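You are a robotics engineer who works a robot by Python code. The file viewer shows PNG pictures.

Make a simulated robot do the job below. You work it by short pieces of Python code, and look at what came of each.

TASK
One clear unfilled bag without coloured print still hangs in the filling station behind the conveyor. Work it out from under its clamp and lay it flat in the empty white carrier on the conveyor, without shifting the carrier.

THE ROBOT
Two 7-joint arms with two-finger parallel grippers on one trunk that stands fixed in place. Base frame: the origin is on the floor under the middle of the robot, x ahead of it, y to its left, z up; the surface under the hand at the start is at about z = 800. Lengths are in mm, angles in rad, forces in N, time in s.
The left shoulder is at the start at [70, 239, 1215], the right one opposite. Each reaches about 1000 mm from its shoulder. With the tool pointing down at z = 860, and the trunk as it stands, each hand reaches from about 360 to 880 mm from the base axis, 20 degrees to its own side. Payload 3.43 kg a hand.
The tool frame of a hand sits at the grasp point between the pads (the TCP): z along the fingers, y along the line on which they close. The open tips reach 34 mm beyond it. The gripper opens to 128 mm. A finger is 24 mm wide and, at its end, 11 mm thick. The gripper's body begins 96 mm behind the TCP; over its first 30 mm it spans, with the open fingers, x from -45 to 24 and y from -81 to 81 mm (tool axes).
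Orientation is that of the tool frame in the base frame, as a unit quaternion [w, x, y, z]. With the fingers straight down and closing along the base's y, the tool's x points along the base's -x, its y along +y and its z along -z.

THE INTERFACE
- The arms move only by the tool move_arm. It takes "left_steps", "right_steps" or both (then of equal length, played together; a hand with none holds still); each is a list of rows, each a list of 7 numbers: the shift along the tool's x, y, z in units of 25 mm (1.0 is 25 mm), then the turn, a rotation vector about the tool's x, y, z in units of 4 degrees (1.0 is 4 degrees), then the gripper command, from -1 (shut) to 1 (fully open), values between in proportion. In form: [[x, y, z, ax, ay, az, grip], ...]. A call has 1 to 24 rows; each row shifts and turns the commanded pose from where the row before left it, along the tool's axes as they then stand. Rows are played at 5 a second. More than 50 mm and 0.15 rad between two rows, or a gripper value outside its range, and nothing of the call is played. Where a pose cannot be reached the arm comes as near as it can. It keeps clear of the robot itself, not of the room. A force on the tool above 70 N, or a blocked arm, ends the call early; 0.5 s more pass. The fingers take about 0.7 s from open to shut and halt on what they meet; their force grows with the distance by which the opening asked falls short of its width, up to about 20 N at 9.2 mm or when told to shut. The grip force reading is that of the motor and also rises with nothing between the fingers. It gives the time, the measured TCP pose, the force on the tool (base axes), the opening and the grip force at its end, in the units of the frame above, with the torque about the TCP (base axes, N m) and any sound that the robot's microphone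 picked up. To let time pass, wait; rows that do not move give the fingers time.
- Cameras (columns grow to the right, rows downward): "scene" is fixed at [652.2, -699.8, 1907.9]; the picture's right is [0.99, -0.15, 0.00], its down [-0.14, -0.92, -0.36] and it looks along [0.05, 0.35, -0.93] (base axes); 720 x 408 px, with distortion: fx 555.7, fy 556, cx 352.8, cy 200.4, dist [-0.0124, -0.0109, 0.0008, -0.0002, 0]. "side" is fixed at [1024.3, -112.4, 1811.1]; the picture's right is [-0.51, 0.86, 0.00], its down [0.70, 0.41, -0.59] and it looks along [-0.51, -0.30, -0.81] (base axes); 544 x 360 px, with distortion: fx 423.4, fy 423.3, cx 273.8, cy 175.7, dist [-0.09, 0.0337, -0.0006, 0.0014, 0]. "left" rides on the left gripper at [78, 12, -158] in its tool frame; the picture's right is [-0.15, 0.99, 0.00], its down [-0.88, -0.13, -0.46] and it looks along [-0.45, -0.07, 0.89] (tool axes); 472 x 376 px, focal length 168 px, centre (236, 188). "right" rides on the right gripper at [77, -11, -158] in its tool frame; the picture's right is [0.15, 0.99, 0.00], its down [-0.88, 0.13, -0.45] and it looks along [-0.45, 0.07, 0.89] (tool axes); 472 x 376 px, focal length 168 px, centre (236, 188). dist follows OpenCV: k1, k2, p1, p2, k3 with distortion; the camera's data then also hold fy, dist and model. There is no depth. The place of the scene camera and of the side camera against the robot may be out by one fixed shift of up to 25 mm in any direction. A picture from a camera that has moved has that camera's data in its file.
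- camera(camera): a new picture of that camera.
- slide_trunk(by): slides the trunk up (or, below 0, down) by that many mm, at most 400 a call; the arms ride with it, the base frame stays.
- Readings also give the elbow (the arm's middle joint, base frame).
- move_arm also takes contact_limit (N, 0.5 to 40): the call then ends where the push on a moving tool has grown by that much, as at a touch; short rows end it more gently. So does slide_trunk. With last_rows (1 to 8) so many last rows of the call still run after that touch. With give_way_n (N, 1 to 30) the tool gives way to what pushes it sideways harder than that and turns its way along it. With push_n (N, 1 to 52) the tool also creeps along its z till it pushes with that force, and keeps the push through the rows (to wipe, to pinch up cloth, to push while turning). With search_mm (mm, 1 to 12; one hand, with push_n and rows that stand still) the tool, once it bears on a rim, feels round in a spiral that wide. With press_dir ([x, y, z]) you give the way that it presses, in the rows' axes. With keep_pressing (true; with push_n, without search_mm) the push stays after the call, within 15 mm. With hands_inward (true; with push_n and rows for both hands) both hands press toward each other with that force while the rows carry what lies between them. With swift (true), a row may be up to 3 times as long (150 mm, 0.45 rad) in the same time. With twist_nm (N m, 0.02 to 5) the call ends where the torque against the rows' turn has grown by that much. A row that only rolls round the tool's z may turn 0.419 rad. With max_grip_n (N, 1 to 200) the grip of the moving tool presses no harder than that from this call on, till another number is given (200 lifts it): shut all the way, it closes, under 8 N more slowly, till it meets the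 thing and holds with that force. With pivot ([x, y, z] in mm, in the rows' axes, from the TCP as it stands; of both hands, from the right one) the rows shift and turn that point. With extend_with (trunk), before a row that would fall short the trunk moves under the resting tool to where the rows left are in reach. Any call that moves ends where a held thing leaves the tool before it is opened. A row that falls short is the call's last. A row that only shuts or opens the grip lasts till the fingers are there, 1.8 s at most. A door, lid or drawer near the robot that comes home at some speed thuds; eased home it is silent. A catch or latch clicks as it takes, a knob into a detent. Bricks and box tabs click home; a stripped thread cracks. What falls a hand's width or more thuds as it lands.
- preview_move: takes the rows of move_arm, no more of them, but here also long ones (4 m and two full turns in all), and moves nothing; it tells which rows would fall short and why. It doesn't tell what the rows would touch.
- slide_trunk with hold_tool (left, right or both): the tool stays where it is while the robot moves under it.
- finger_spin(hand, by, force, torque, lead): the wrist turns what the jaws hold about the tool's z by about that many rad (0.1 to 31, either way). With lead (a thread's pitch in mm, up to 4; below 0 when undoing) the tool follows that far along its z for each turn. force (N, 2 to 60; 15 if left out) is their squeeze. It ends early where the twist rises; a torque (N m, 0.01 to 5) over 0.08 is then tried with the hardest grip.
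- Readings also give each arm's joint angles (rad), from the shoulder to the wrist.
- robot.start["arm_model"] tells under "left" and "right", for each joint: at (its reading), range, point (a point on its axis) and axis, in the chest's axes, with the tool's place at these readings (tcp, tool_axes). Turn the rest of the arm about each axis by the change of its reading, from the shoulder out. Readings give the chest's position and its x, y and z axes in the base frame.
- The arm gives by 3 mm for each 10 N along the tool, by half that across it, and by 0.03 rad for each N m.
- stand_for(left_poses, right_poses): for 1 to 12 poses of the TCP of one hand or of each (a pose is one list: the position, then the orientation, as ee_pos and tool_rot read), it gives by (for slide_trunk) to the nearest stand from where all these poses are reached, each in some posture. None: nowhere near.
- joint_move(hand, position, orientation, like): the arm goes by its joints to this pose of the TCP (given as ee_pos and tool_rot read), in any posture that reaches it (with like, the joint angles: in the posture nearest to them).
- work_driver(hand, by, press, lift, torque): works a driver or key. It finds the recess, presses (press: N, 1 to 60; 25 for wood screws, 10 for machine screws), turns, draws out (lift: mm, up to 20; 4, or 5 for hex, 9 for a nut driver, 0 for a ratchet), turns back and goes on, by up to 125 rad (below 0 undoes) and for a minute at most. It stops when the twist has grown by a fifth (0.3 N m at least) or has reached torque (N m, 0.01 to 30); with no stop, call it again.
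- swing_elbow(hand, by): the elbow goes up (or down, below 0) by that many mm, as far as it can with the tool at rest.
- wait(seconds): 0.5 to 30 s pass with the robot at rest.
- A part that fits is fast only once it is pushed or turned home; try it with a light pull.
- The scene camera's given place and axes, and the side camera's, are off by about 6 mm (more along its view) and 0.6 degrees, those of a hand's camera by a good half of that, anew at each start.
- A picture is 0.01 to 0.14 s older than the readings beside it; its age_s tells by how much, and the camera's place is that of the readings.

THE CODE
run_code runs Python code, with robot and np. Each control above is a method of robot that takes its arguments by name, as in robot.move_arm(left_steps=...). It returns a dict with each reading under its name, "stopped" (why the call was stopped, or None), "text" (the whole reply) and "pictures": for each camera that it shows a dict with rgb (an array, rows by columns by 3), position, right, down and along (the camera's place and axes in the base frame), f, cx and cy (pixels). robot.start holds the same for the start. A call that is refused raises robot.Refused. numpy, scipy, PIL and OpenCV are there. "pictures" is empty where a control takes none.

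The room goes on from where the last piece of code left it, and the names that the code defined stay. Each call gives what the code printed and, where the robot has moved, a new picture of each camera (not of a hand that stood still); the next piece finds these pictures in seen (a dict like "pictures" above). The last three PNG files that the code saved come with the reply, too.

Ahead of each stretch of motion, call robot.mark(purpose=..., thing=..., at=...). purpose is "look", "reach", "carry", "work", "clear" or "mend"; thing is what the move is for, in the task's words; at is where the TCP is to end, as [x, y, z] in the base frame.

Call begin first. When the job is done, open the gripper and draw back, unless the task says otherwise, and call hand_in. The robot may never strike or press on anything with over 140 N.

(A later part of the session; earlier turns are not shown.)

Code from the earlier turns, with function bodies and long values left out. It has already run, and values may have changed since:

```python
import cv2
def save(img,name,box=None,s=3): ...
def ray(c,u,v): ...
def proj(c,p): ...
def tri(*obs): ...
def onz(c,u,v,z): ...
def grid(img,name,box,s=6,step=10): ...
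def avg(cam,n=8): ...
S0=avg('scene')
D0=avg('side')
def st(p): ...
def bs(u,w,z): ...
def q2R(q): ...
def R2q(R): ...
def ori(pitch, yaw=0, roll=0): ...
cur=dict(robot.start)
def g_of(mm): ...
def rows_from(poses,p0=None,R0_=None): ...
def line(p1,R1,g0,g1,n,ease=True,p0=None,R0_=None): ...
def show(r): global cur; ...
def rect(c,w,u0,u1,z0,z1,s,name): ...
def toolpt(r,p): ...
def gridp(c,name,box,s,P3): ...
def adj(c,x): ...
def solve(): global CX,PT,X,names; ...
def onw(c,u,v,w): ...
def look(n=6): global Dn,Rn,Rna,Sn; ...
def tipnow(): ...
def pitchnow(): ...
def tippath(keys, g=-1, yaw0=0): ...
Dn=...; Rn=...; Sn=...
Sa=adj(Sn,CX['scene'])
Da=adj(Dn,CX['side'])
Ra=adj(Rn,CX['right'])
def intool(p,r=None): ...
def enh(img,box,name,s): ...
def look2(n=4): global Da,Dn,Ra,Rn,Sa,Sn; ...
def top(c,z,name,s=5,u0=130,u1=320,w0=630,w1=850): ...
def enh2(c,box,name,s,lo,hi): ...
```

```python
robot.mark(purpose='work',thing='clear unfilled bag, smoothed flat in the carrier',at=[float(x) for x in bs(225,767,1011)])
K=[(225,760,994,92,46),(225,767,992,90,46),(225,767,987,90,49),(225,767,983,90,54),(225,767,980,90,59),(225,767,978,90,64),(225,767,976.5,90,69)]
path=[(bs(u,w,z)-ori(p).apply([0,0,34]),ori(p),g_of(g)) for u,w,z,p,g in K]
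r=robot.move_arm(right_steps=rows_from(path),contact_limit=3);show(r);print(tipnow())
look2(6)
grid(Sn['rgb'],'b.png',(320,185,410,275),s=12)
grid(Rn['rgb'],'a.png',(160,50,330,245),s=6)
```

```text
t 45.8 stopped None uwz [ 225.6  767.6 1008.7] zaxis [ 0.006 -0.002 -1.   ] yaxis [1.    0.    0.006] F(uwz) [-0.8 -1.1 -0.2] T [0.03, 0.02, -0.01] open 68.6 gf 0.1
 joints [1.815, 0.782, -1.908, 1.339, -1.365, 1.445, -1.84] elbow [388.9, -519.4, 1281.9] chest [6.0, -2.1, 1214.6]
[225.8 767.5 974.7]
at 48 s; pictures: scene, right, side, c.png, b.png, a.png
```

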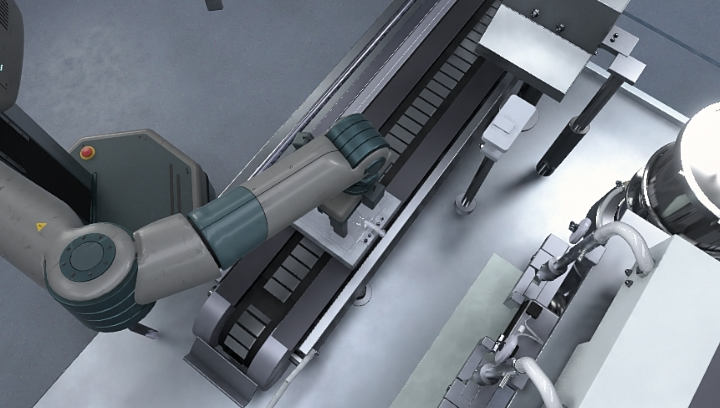

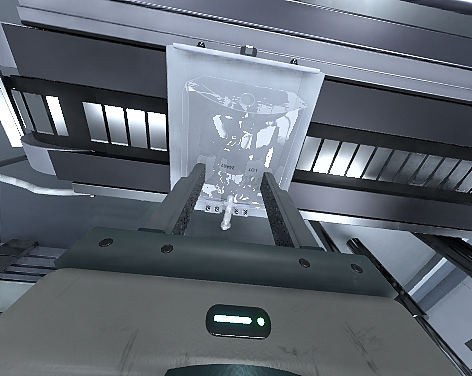

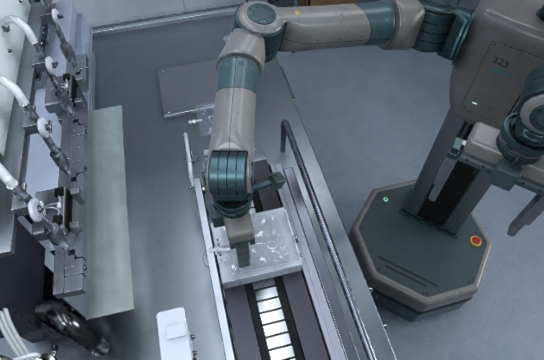

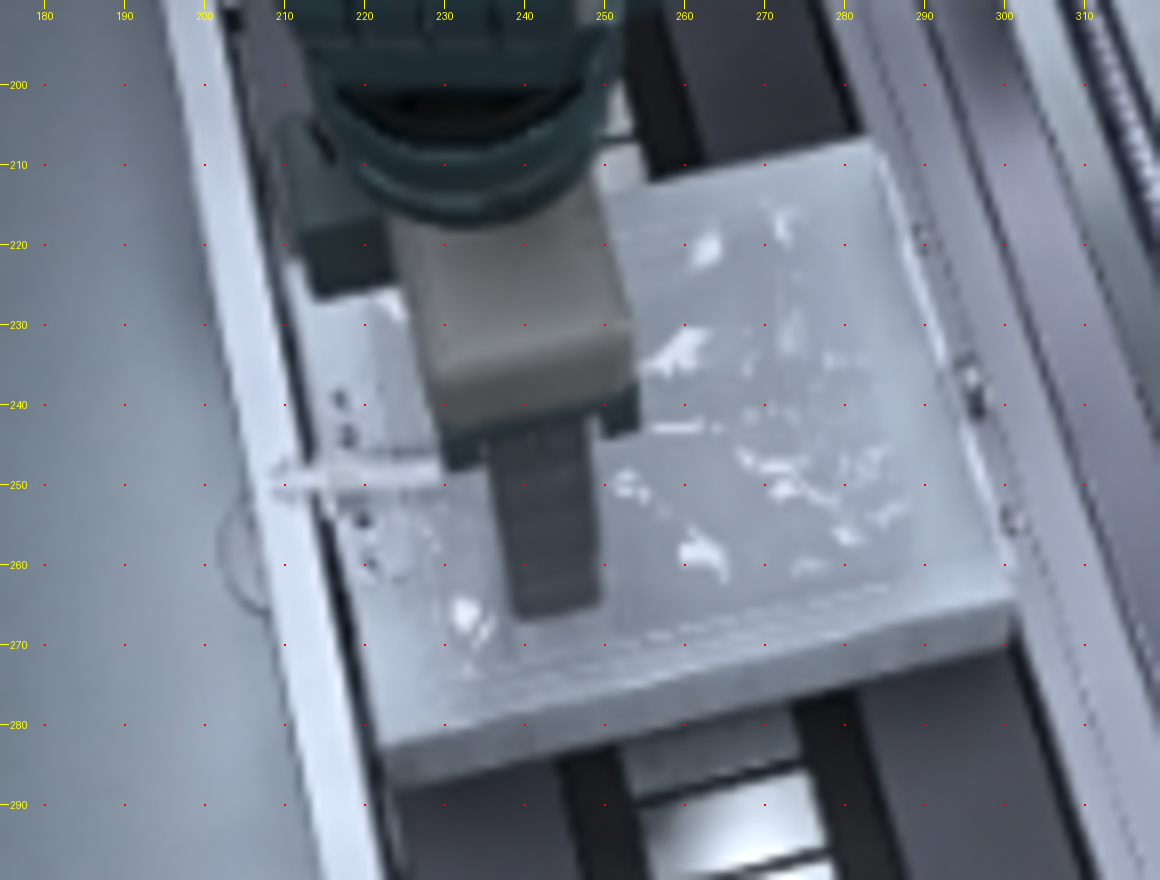

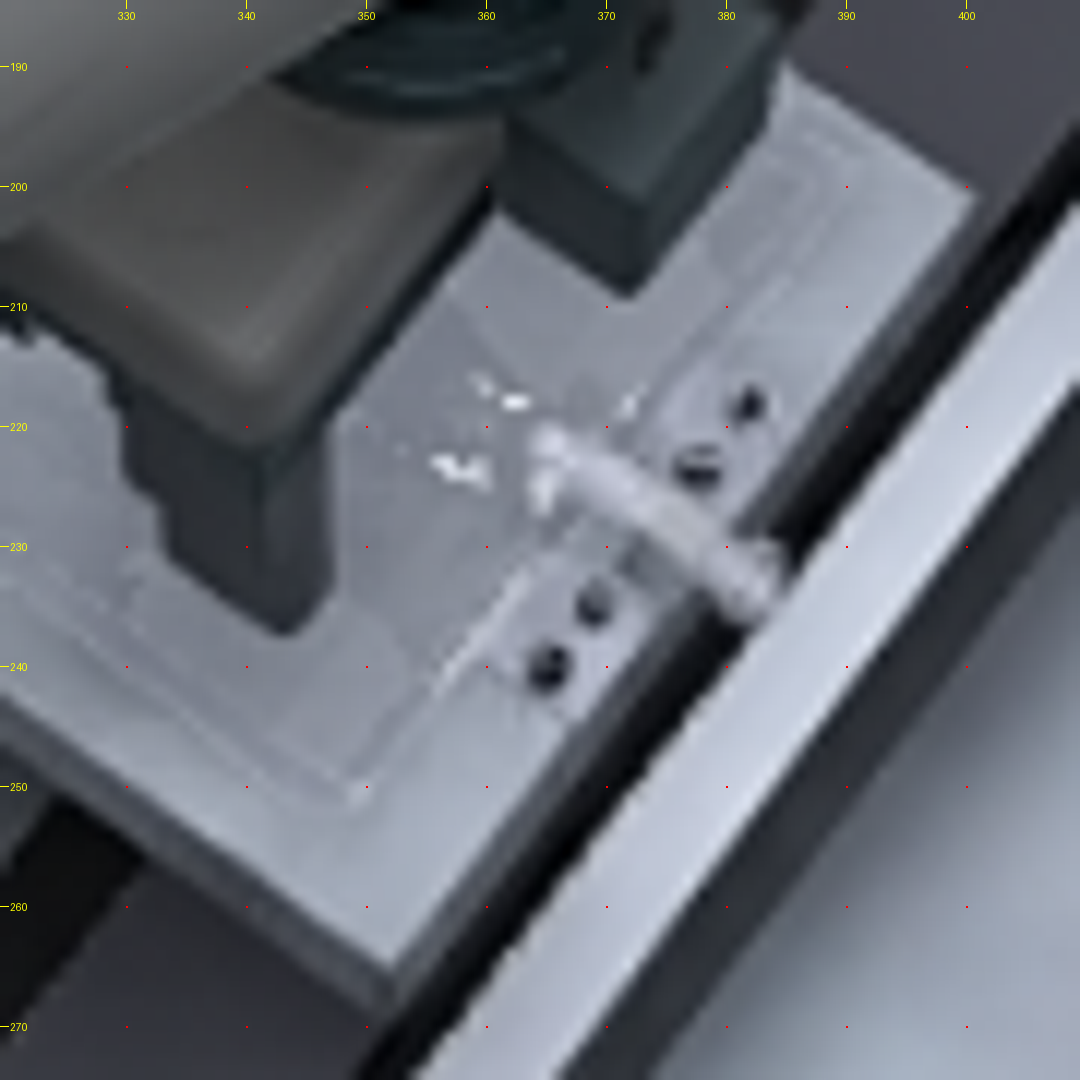

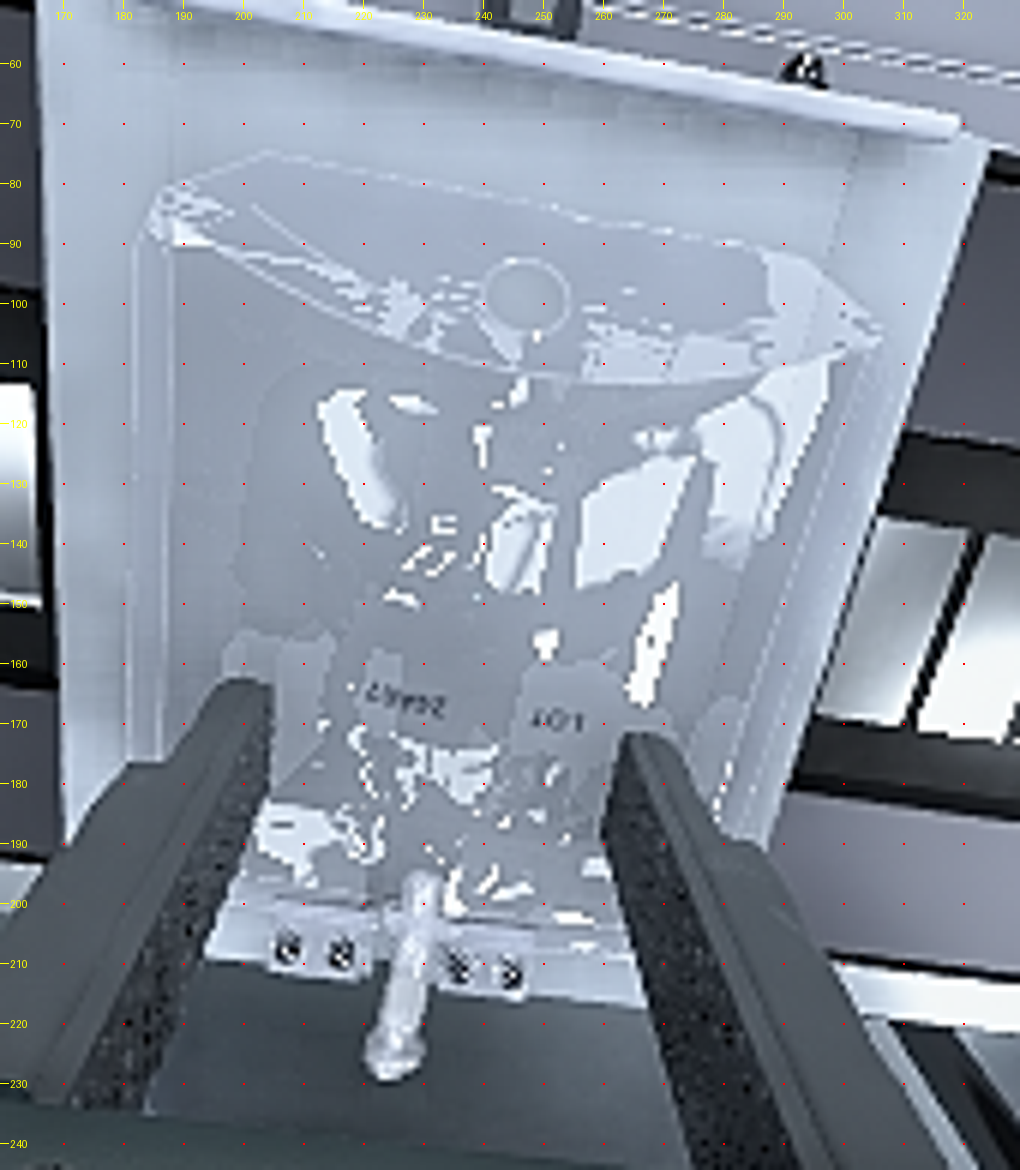

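```python
for k,o in {
'port tip':[(Da,208.5,250),(Ra,224.5,227.5),(Sa,384,234)],
'tube inner end':[(Ra,230,194.5),(Sa,364,220.7)],
'screw4':[(Ra,207.3,207.5),(Sa,365.3,240),(Da,217,239.5)],
'screw1':[(Ra,244,211.5),(Sa,381.8,218),(Da,220.8,259.7)],
}.items():
    p,e=tri(*o);print(k,st(p),e)
print('foot',[st(onz(Ra,u,v,974)) for u,v in[(204,74.5),(246,83),(288,91.5)]],'wall',st(onz(Ra,250,61,981)))
print('top corners',st(onz(Sa,348,253.5,980)),st(onz(Sa,392,197.5,980)))
top(Ra,975,'b.png')
```

```text
port tip [225.5 833.7 996.2] [1.0, 1.0, 0.5]
tube inner end [226.5 790.1 986.7] [0.4, 0.4]
screw4 [200.2 812.5 986.3] [1.1, 0.1, 1.1]
screw1 [249.  812.6 986. ] [1.4, 0.8, 0.9]
foot [array([184.8, 668.4, 974. ]), array([226.3, 669.4, 974. ]), array([269.6, 670.5, 974. ])] wall [226.8 652.9 981. ]
top corners [164.6 802.  980. ] [293.8 803.2 980. ]
at 48 s; pictures: b.png
```

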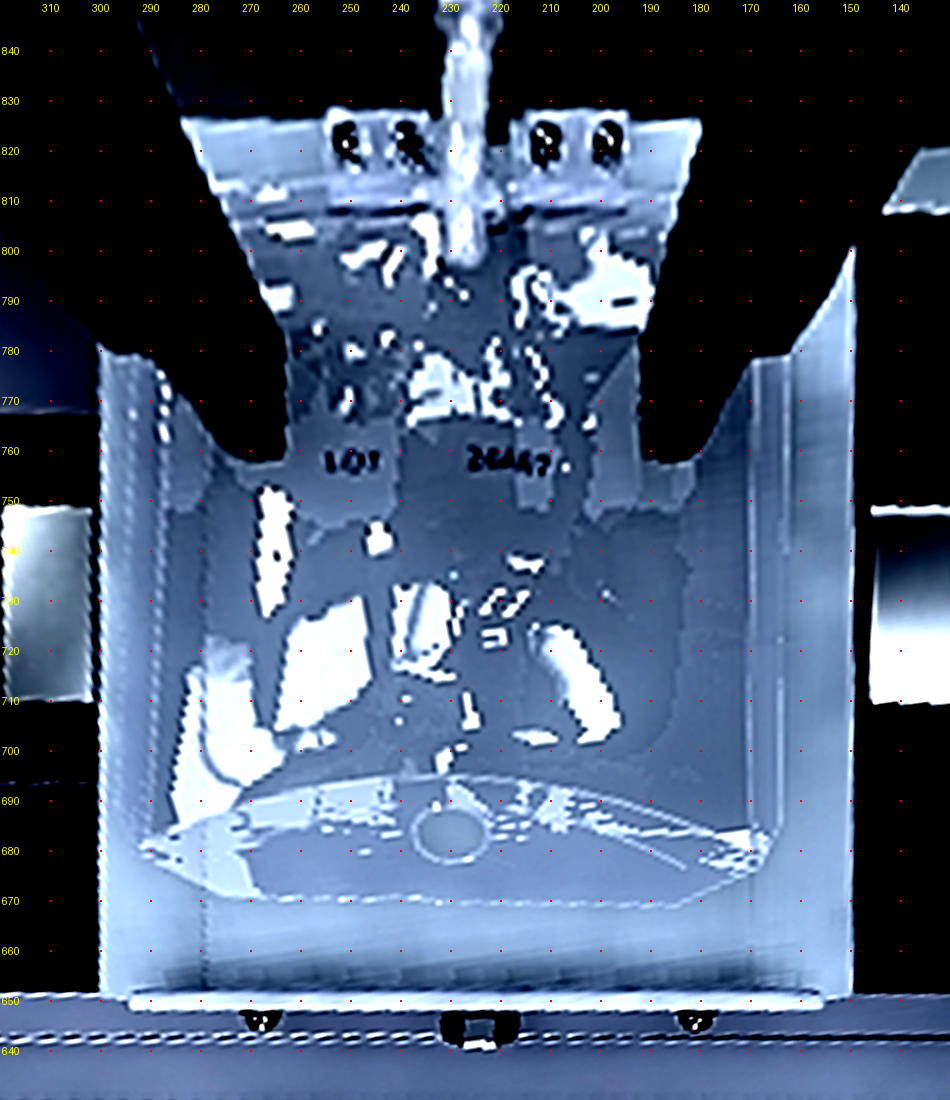

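```python
robot.mark(purpose='mend',thing='clear unfilled bag, seated in the carrier',at=[float(x) for x in bs(223.5,753.5,1009)])
path=tippath([(5,223.5,753.5,975.2,90)],g=g_of(69))
r=robot.move_arm(right_steps=rows_from(path),contact_limit=3);show(r);print(tipnow())
look2(6)
top(Ra,975,'a.png')
grid(Sn['rgb'],'b.png',(320,185,410,275),s=12)
grid(Dn['rgb'],'c.png',(175,190,320,300),s=8)
```

```text
t 49.8 stopped None uwz [ 223.2  752.8 1011.5] zaxis [-0.002  0.005 -1.   ] yaxis [ 1.    -0.001 -0.002] F(uwz) [ 0.4 -0.2  0.6] T [0.0, 0.02, -0.02] open 68.6 gf 0.1
 joints [1.826, 0.796, -1.909, 1.403, -1.377, 1.447, -1.792] elbow [384.1, -522.9, 1286.2] chest [5.9, -2.1, 1214.6]
[223.1 753.  977.5]
at 50 s; pictures: scene, right, side, a.png, b.png, c.png
```

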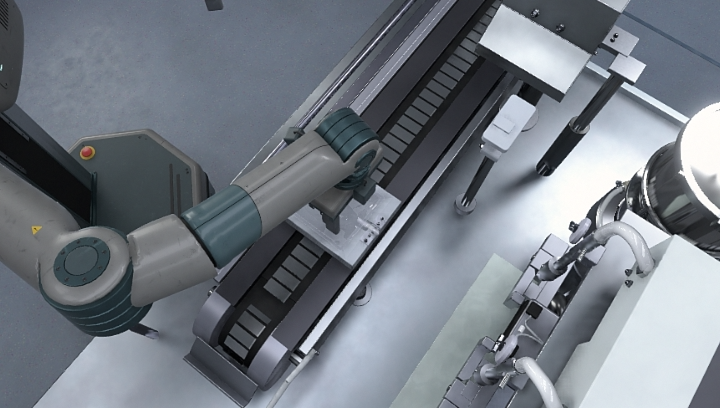

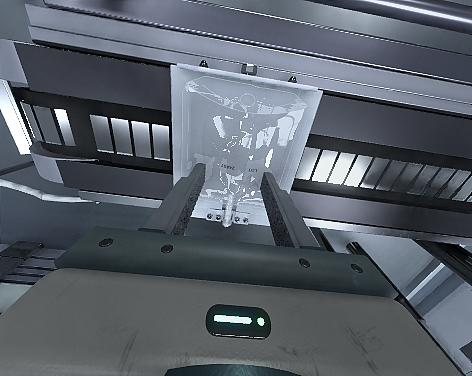

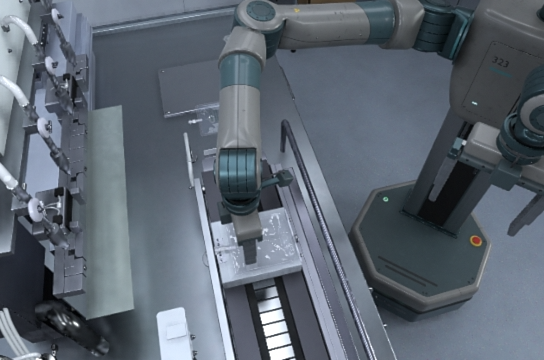

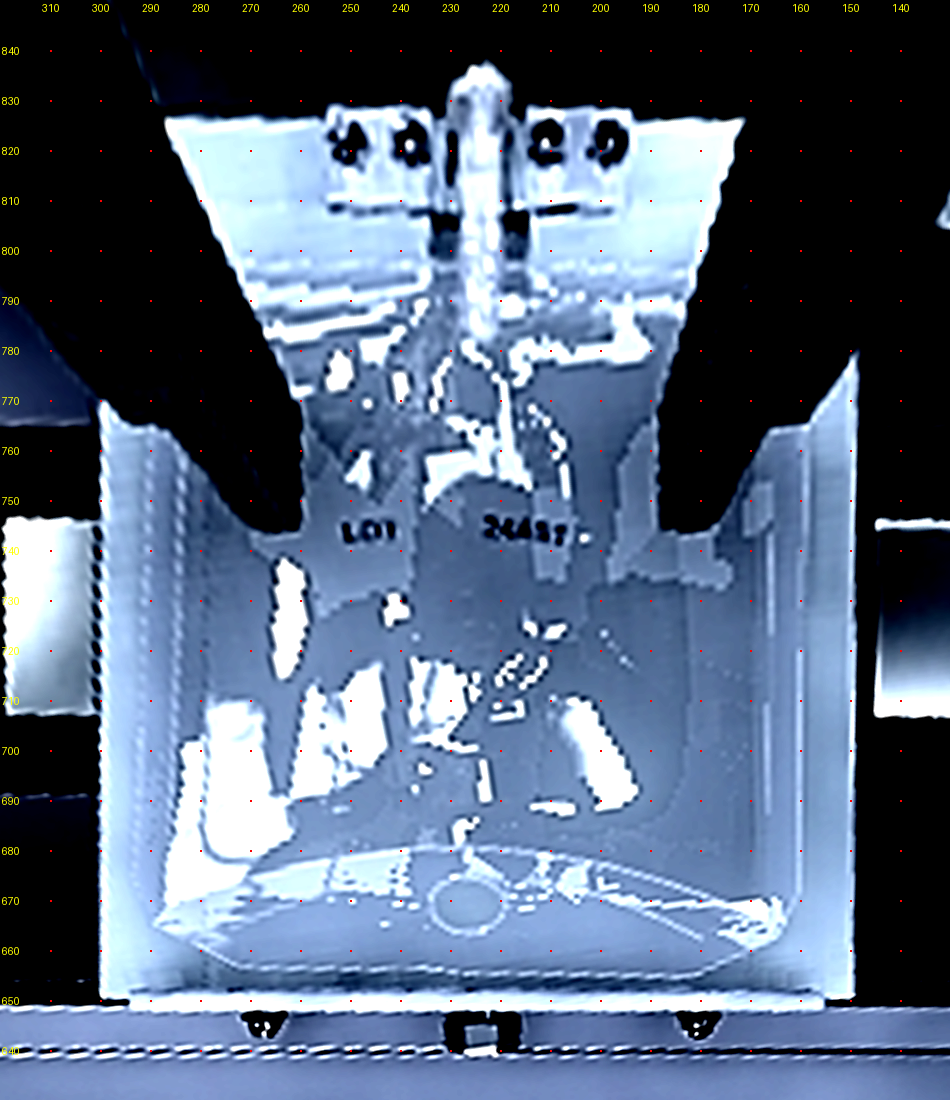

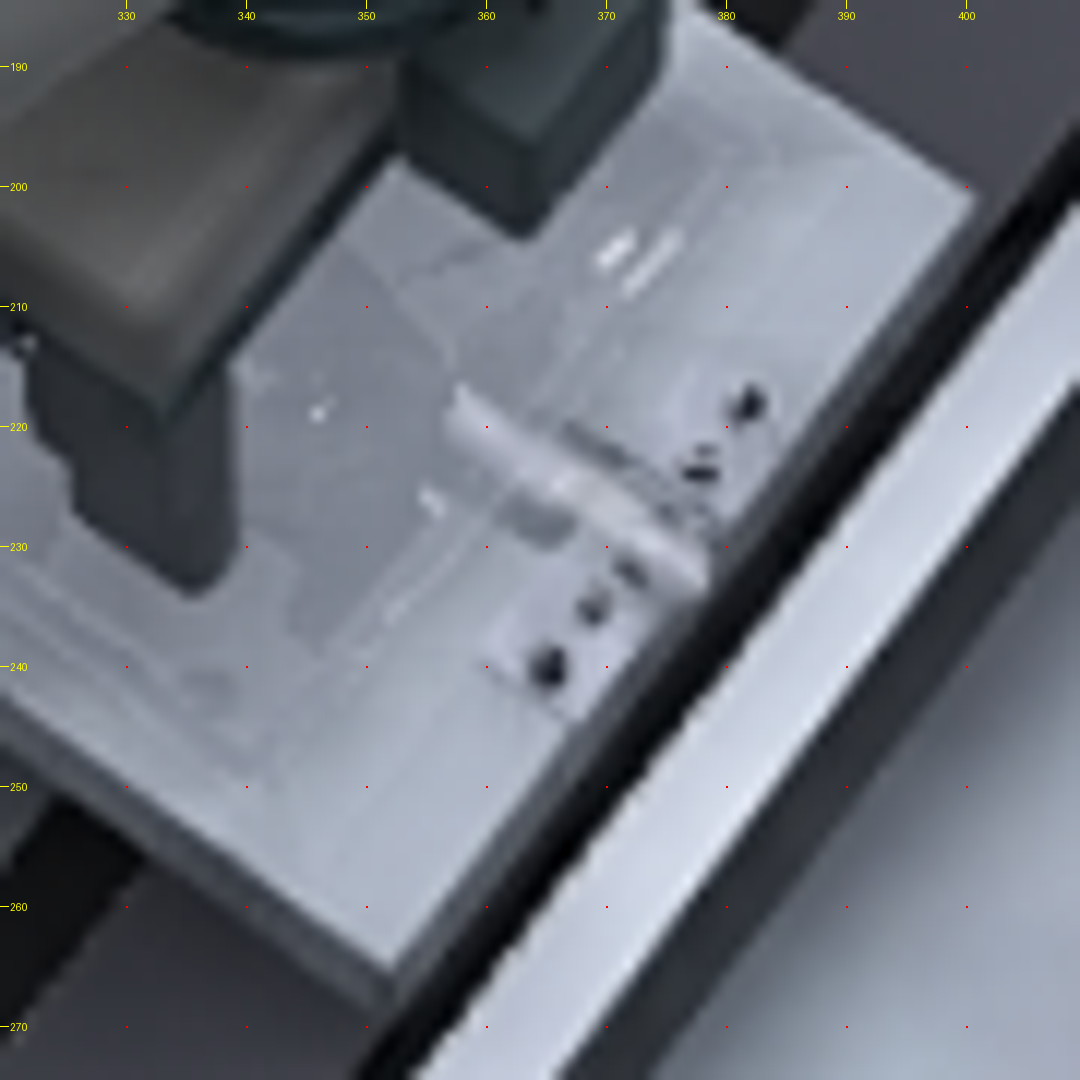

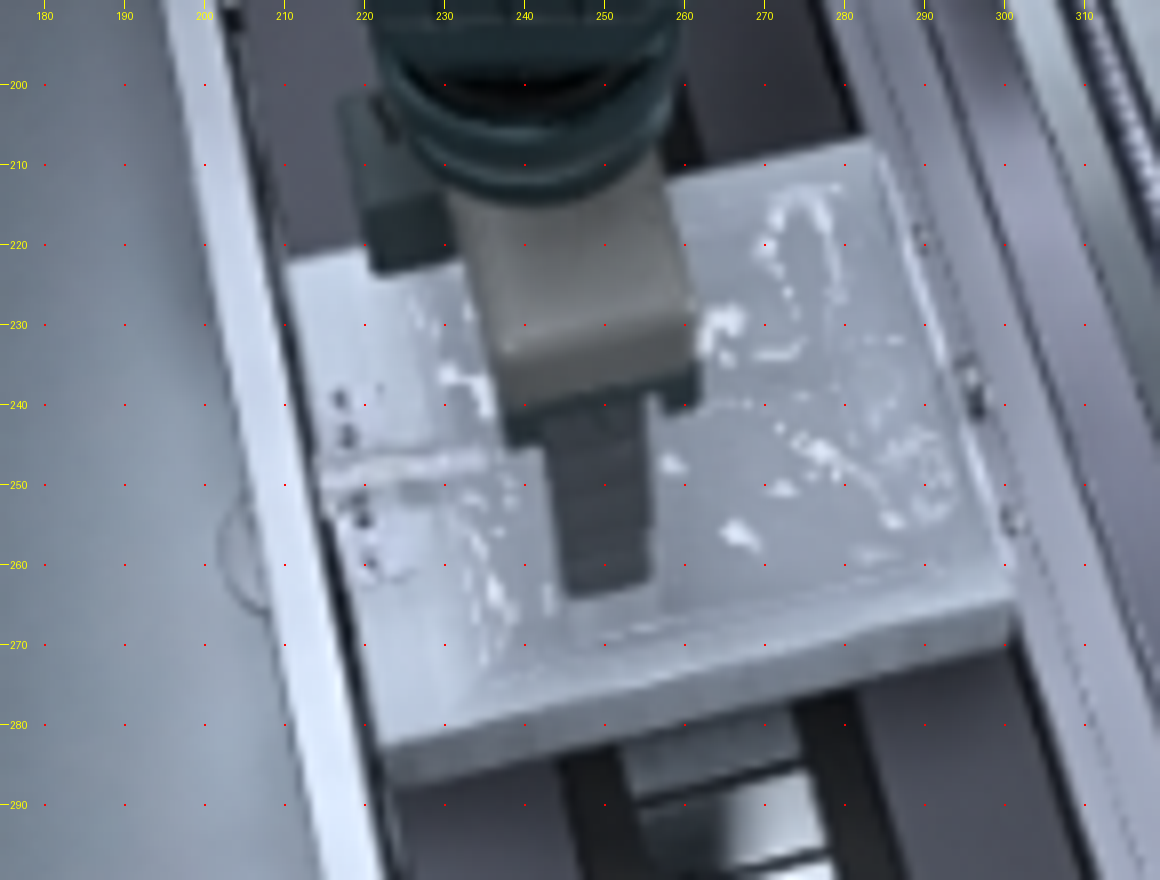

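```python
robot.mark(purpose='clear',thing='clear unfilled bag',at=[float(x) for x in bs(130,700,1184)])
path=tippath([(2,223.1,753,995,90),(4,222,752,1035,90),(11,130,700,1150,90)])
gs=[69,69,69,80,95,110,128,128,128,128,128]
path=[(p,R,g_of(g)) for (p,R,_),g in zip(path,gs)]
rows=rows_from(path)
pv=robot.preview_move(right_steps=rows)['text'];print(pv)
if 'every row' in pv:
    r=robot.move_arm(right_steps=rows);show(r)
    look2(8)
    top(Ra,977,'a.png')
    grid(Sn['rgb'],'b.png',(265,140,415,280),s=8)
    grid(Dn['rgb'],'c.png',(195,195,320,300),s=9)
```

```text
every row is in reach
t 52.6 stopped None uwz [ 132.8  699.3 1184. ] zaxis [ 0.001  0.002 -1.   ] yaxis [1.    0.    0.001] F(uwz) [-0.2  0.1  0.2] T [-0.02, 0.04, 0.0] open 127.8 gf 0.1
 joints [2.15, 0.965, -1.857, 1.634, -1.241, 1.744, -1.707] elbow [300.5, -575.3, 1353.3] chest [5.2, -0.7, 1213.6]
at 53 s; pictures: scene, right, side, a.png, b.png, c.png
```

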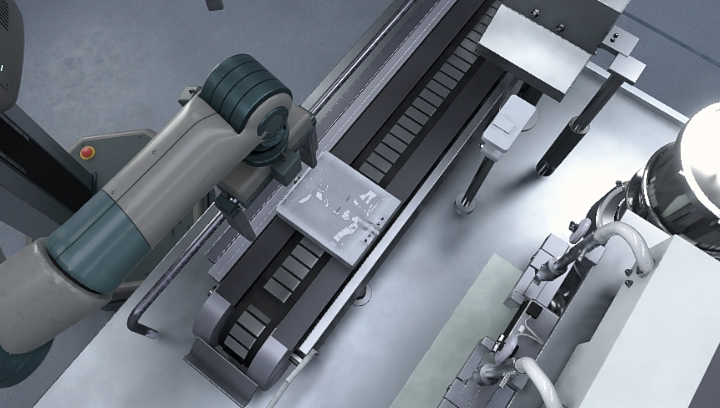

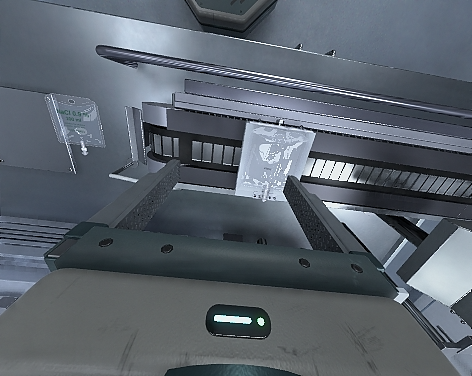

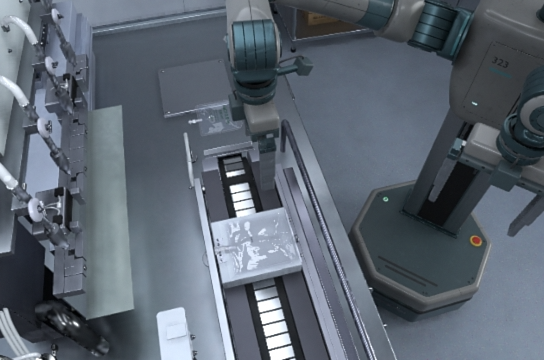

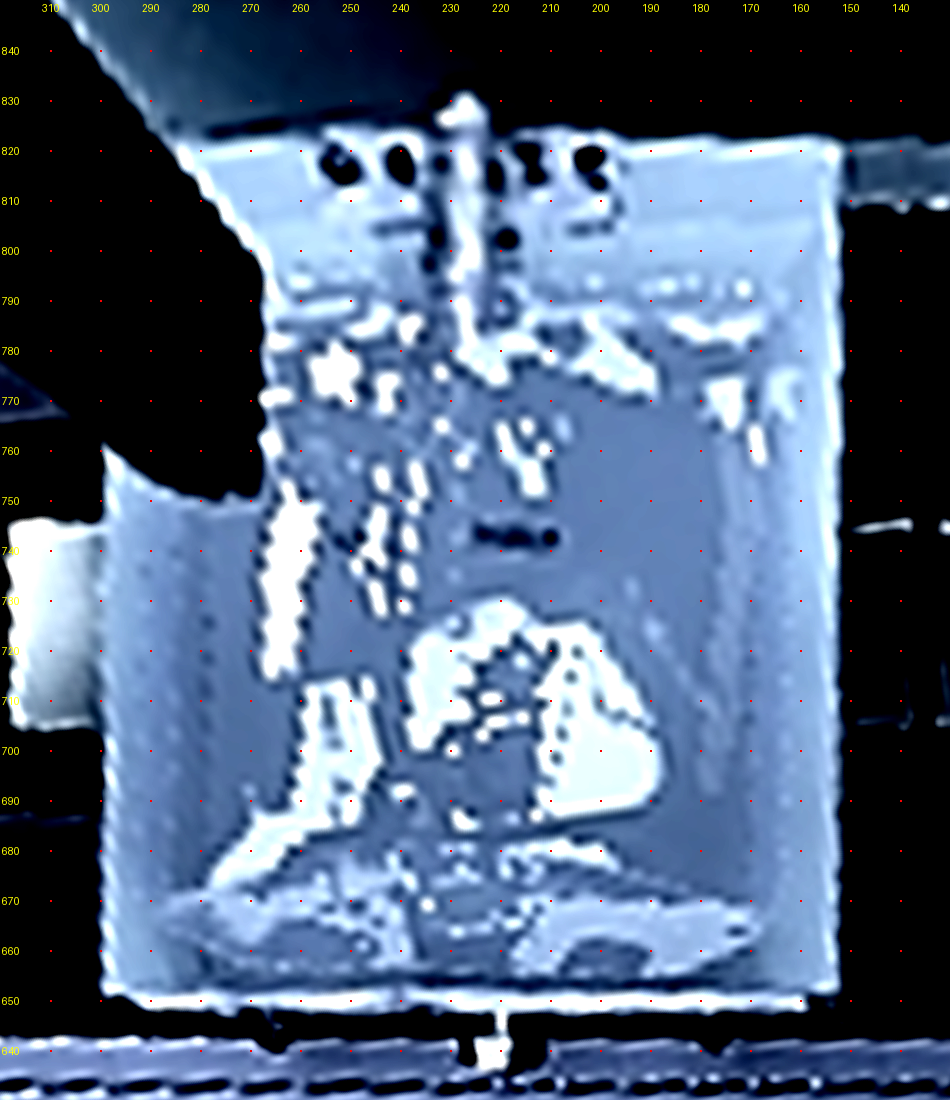

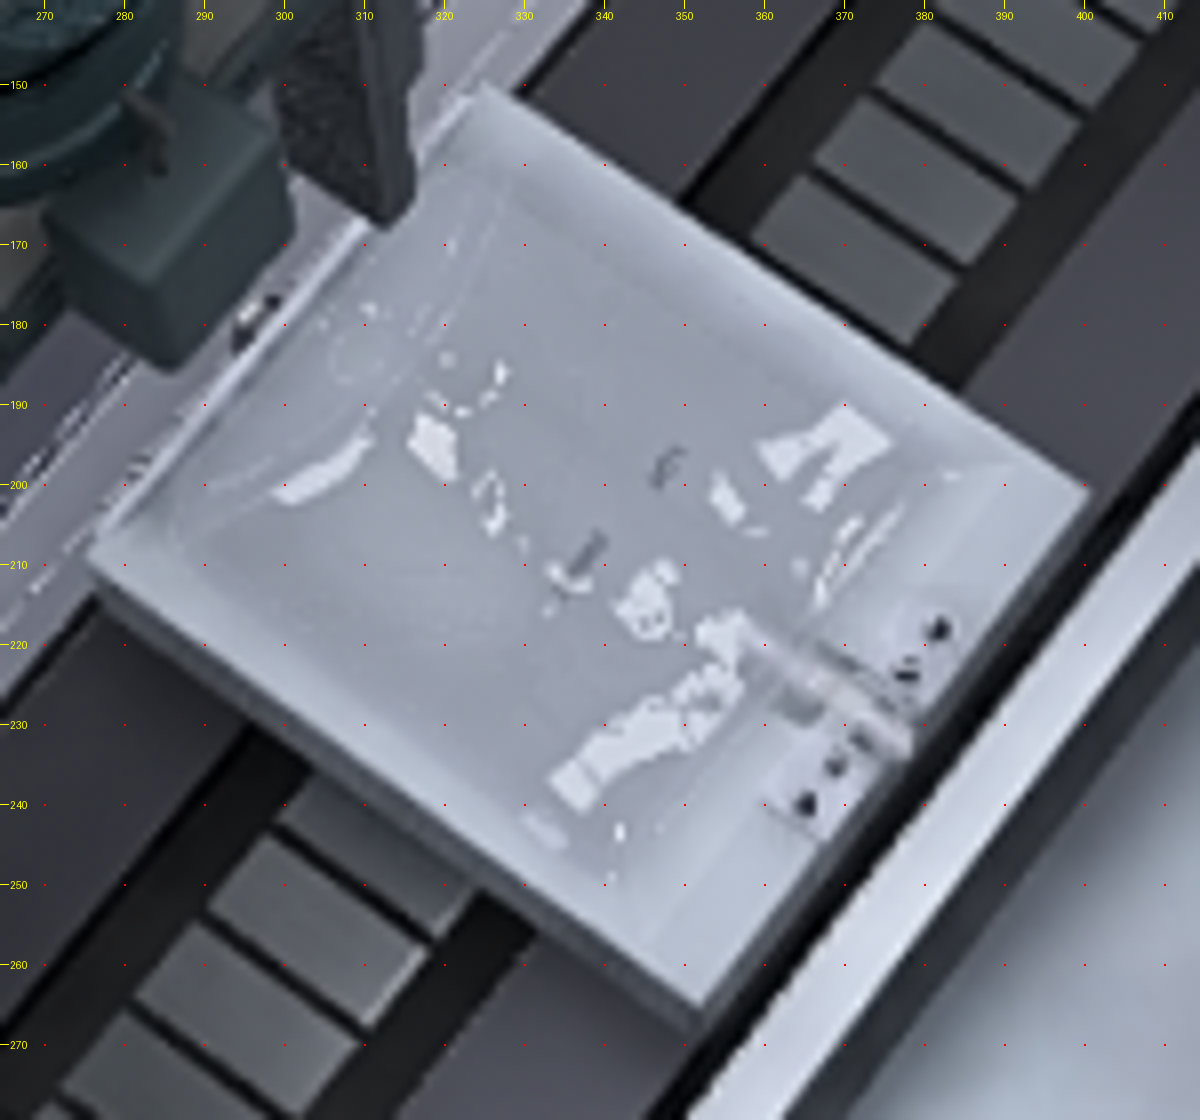

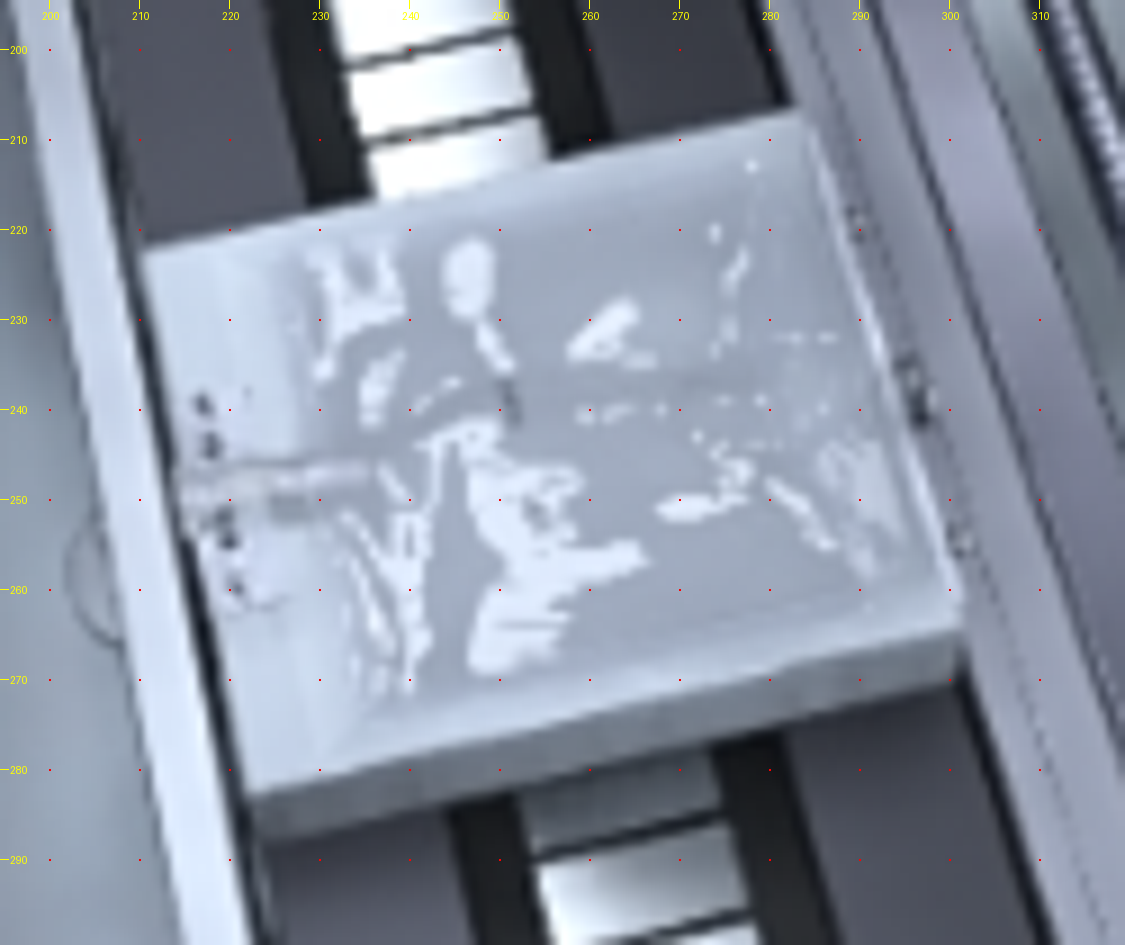

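```python
for k,o in {
'port tip':[(Da,214.5,250),(Sa,377.5,232.5)],
'lot number':[(Da,251.3,239),(Sa,337.3,209.5)],
'LOT':[(Da,254,251.5),(Sa,348,197.5)],
'near-left':[(Sa,325,149.5),(Da,301.5,263.5)],
}.items():
    p,e=tri(*o);print(k,st(p),e)
def shift(a,b,box):
    f=lambda c:c['rgb'][box[1]:box[3],box[0]:box[2]].astype(np.float32).mean(2)
    M=np.eye(2,3,dtype=np.float32);_,M=cv2.findTransformECC(f(a),f(b),M,cv2.MOTION_TRANSLATION);return M[:,2].round(2)
print('carrier corners px shift',shift(S0,Sn,(390,190,412,212)),shift(S0,Sn,(340,255,364,275)),shift(S0,Sn,(266,198,286,218)),'printed bag',shift(D0,Dn,(184,105,222,138)))
```

```text
port tip [223.9 821.4 985. ] [0.2, 0.2]
lot number [216.7 739.4 982.7] [0.2, 0.2]
LOT [246.5 740.5 981.1] [0.4, 0.4]
near-left [297.6 649.5 979.2] [0.3, 0.3]
carrier corners px shift [-0.01  0.01] [-0.01  0.02] [-0.12 -0.07] printed bag [ 0.09 -0.03]
at 53 s; pictures: none, as the robot has not moved
```

Request:
hand_in()

```text
Handed in.
```

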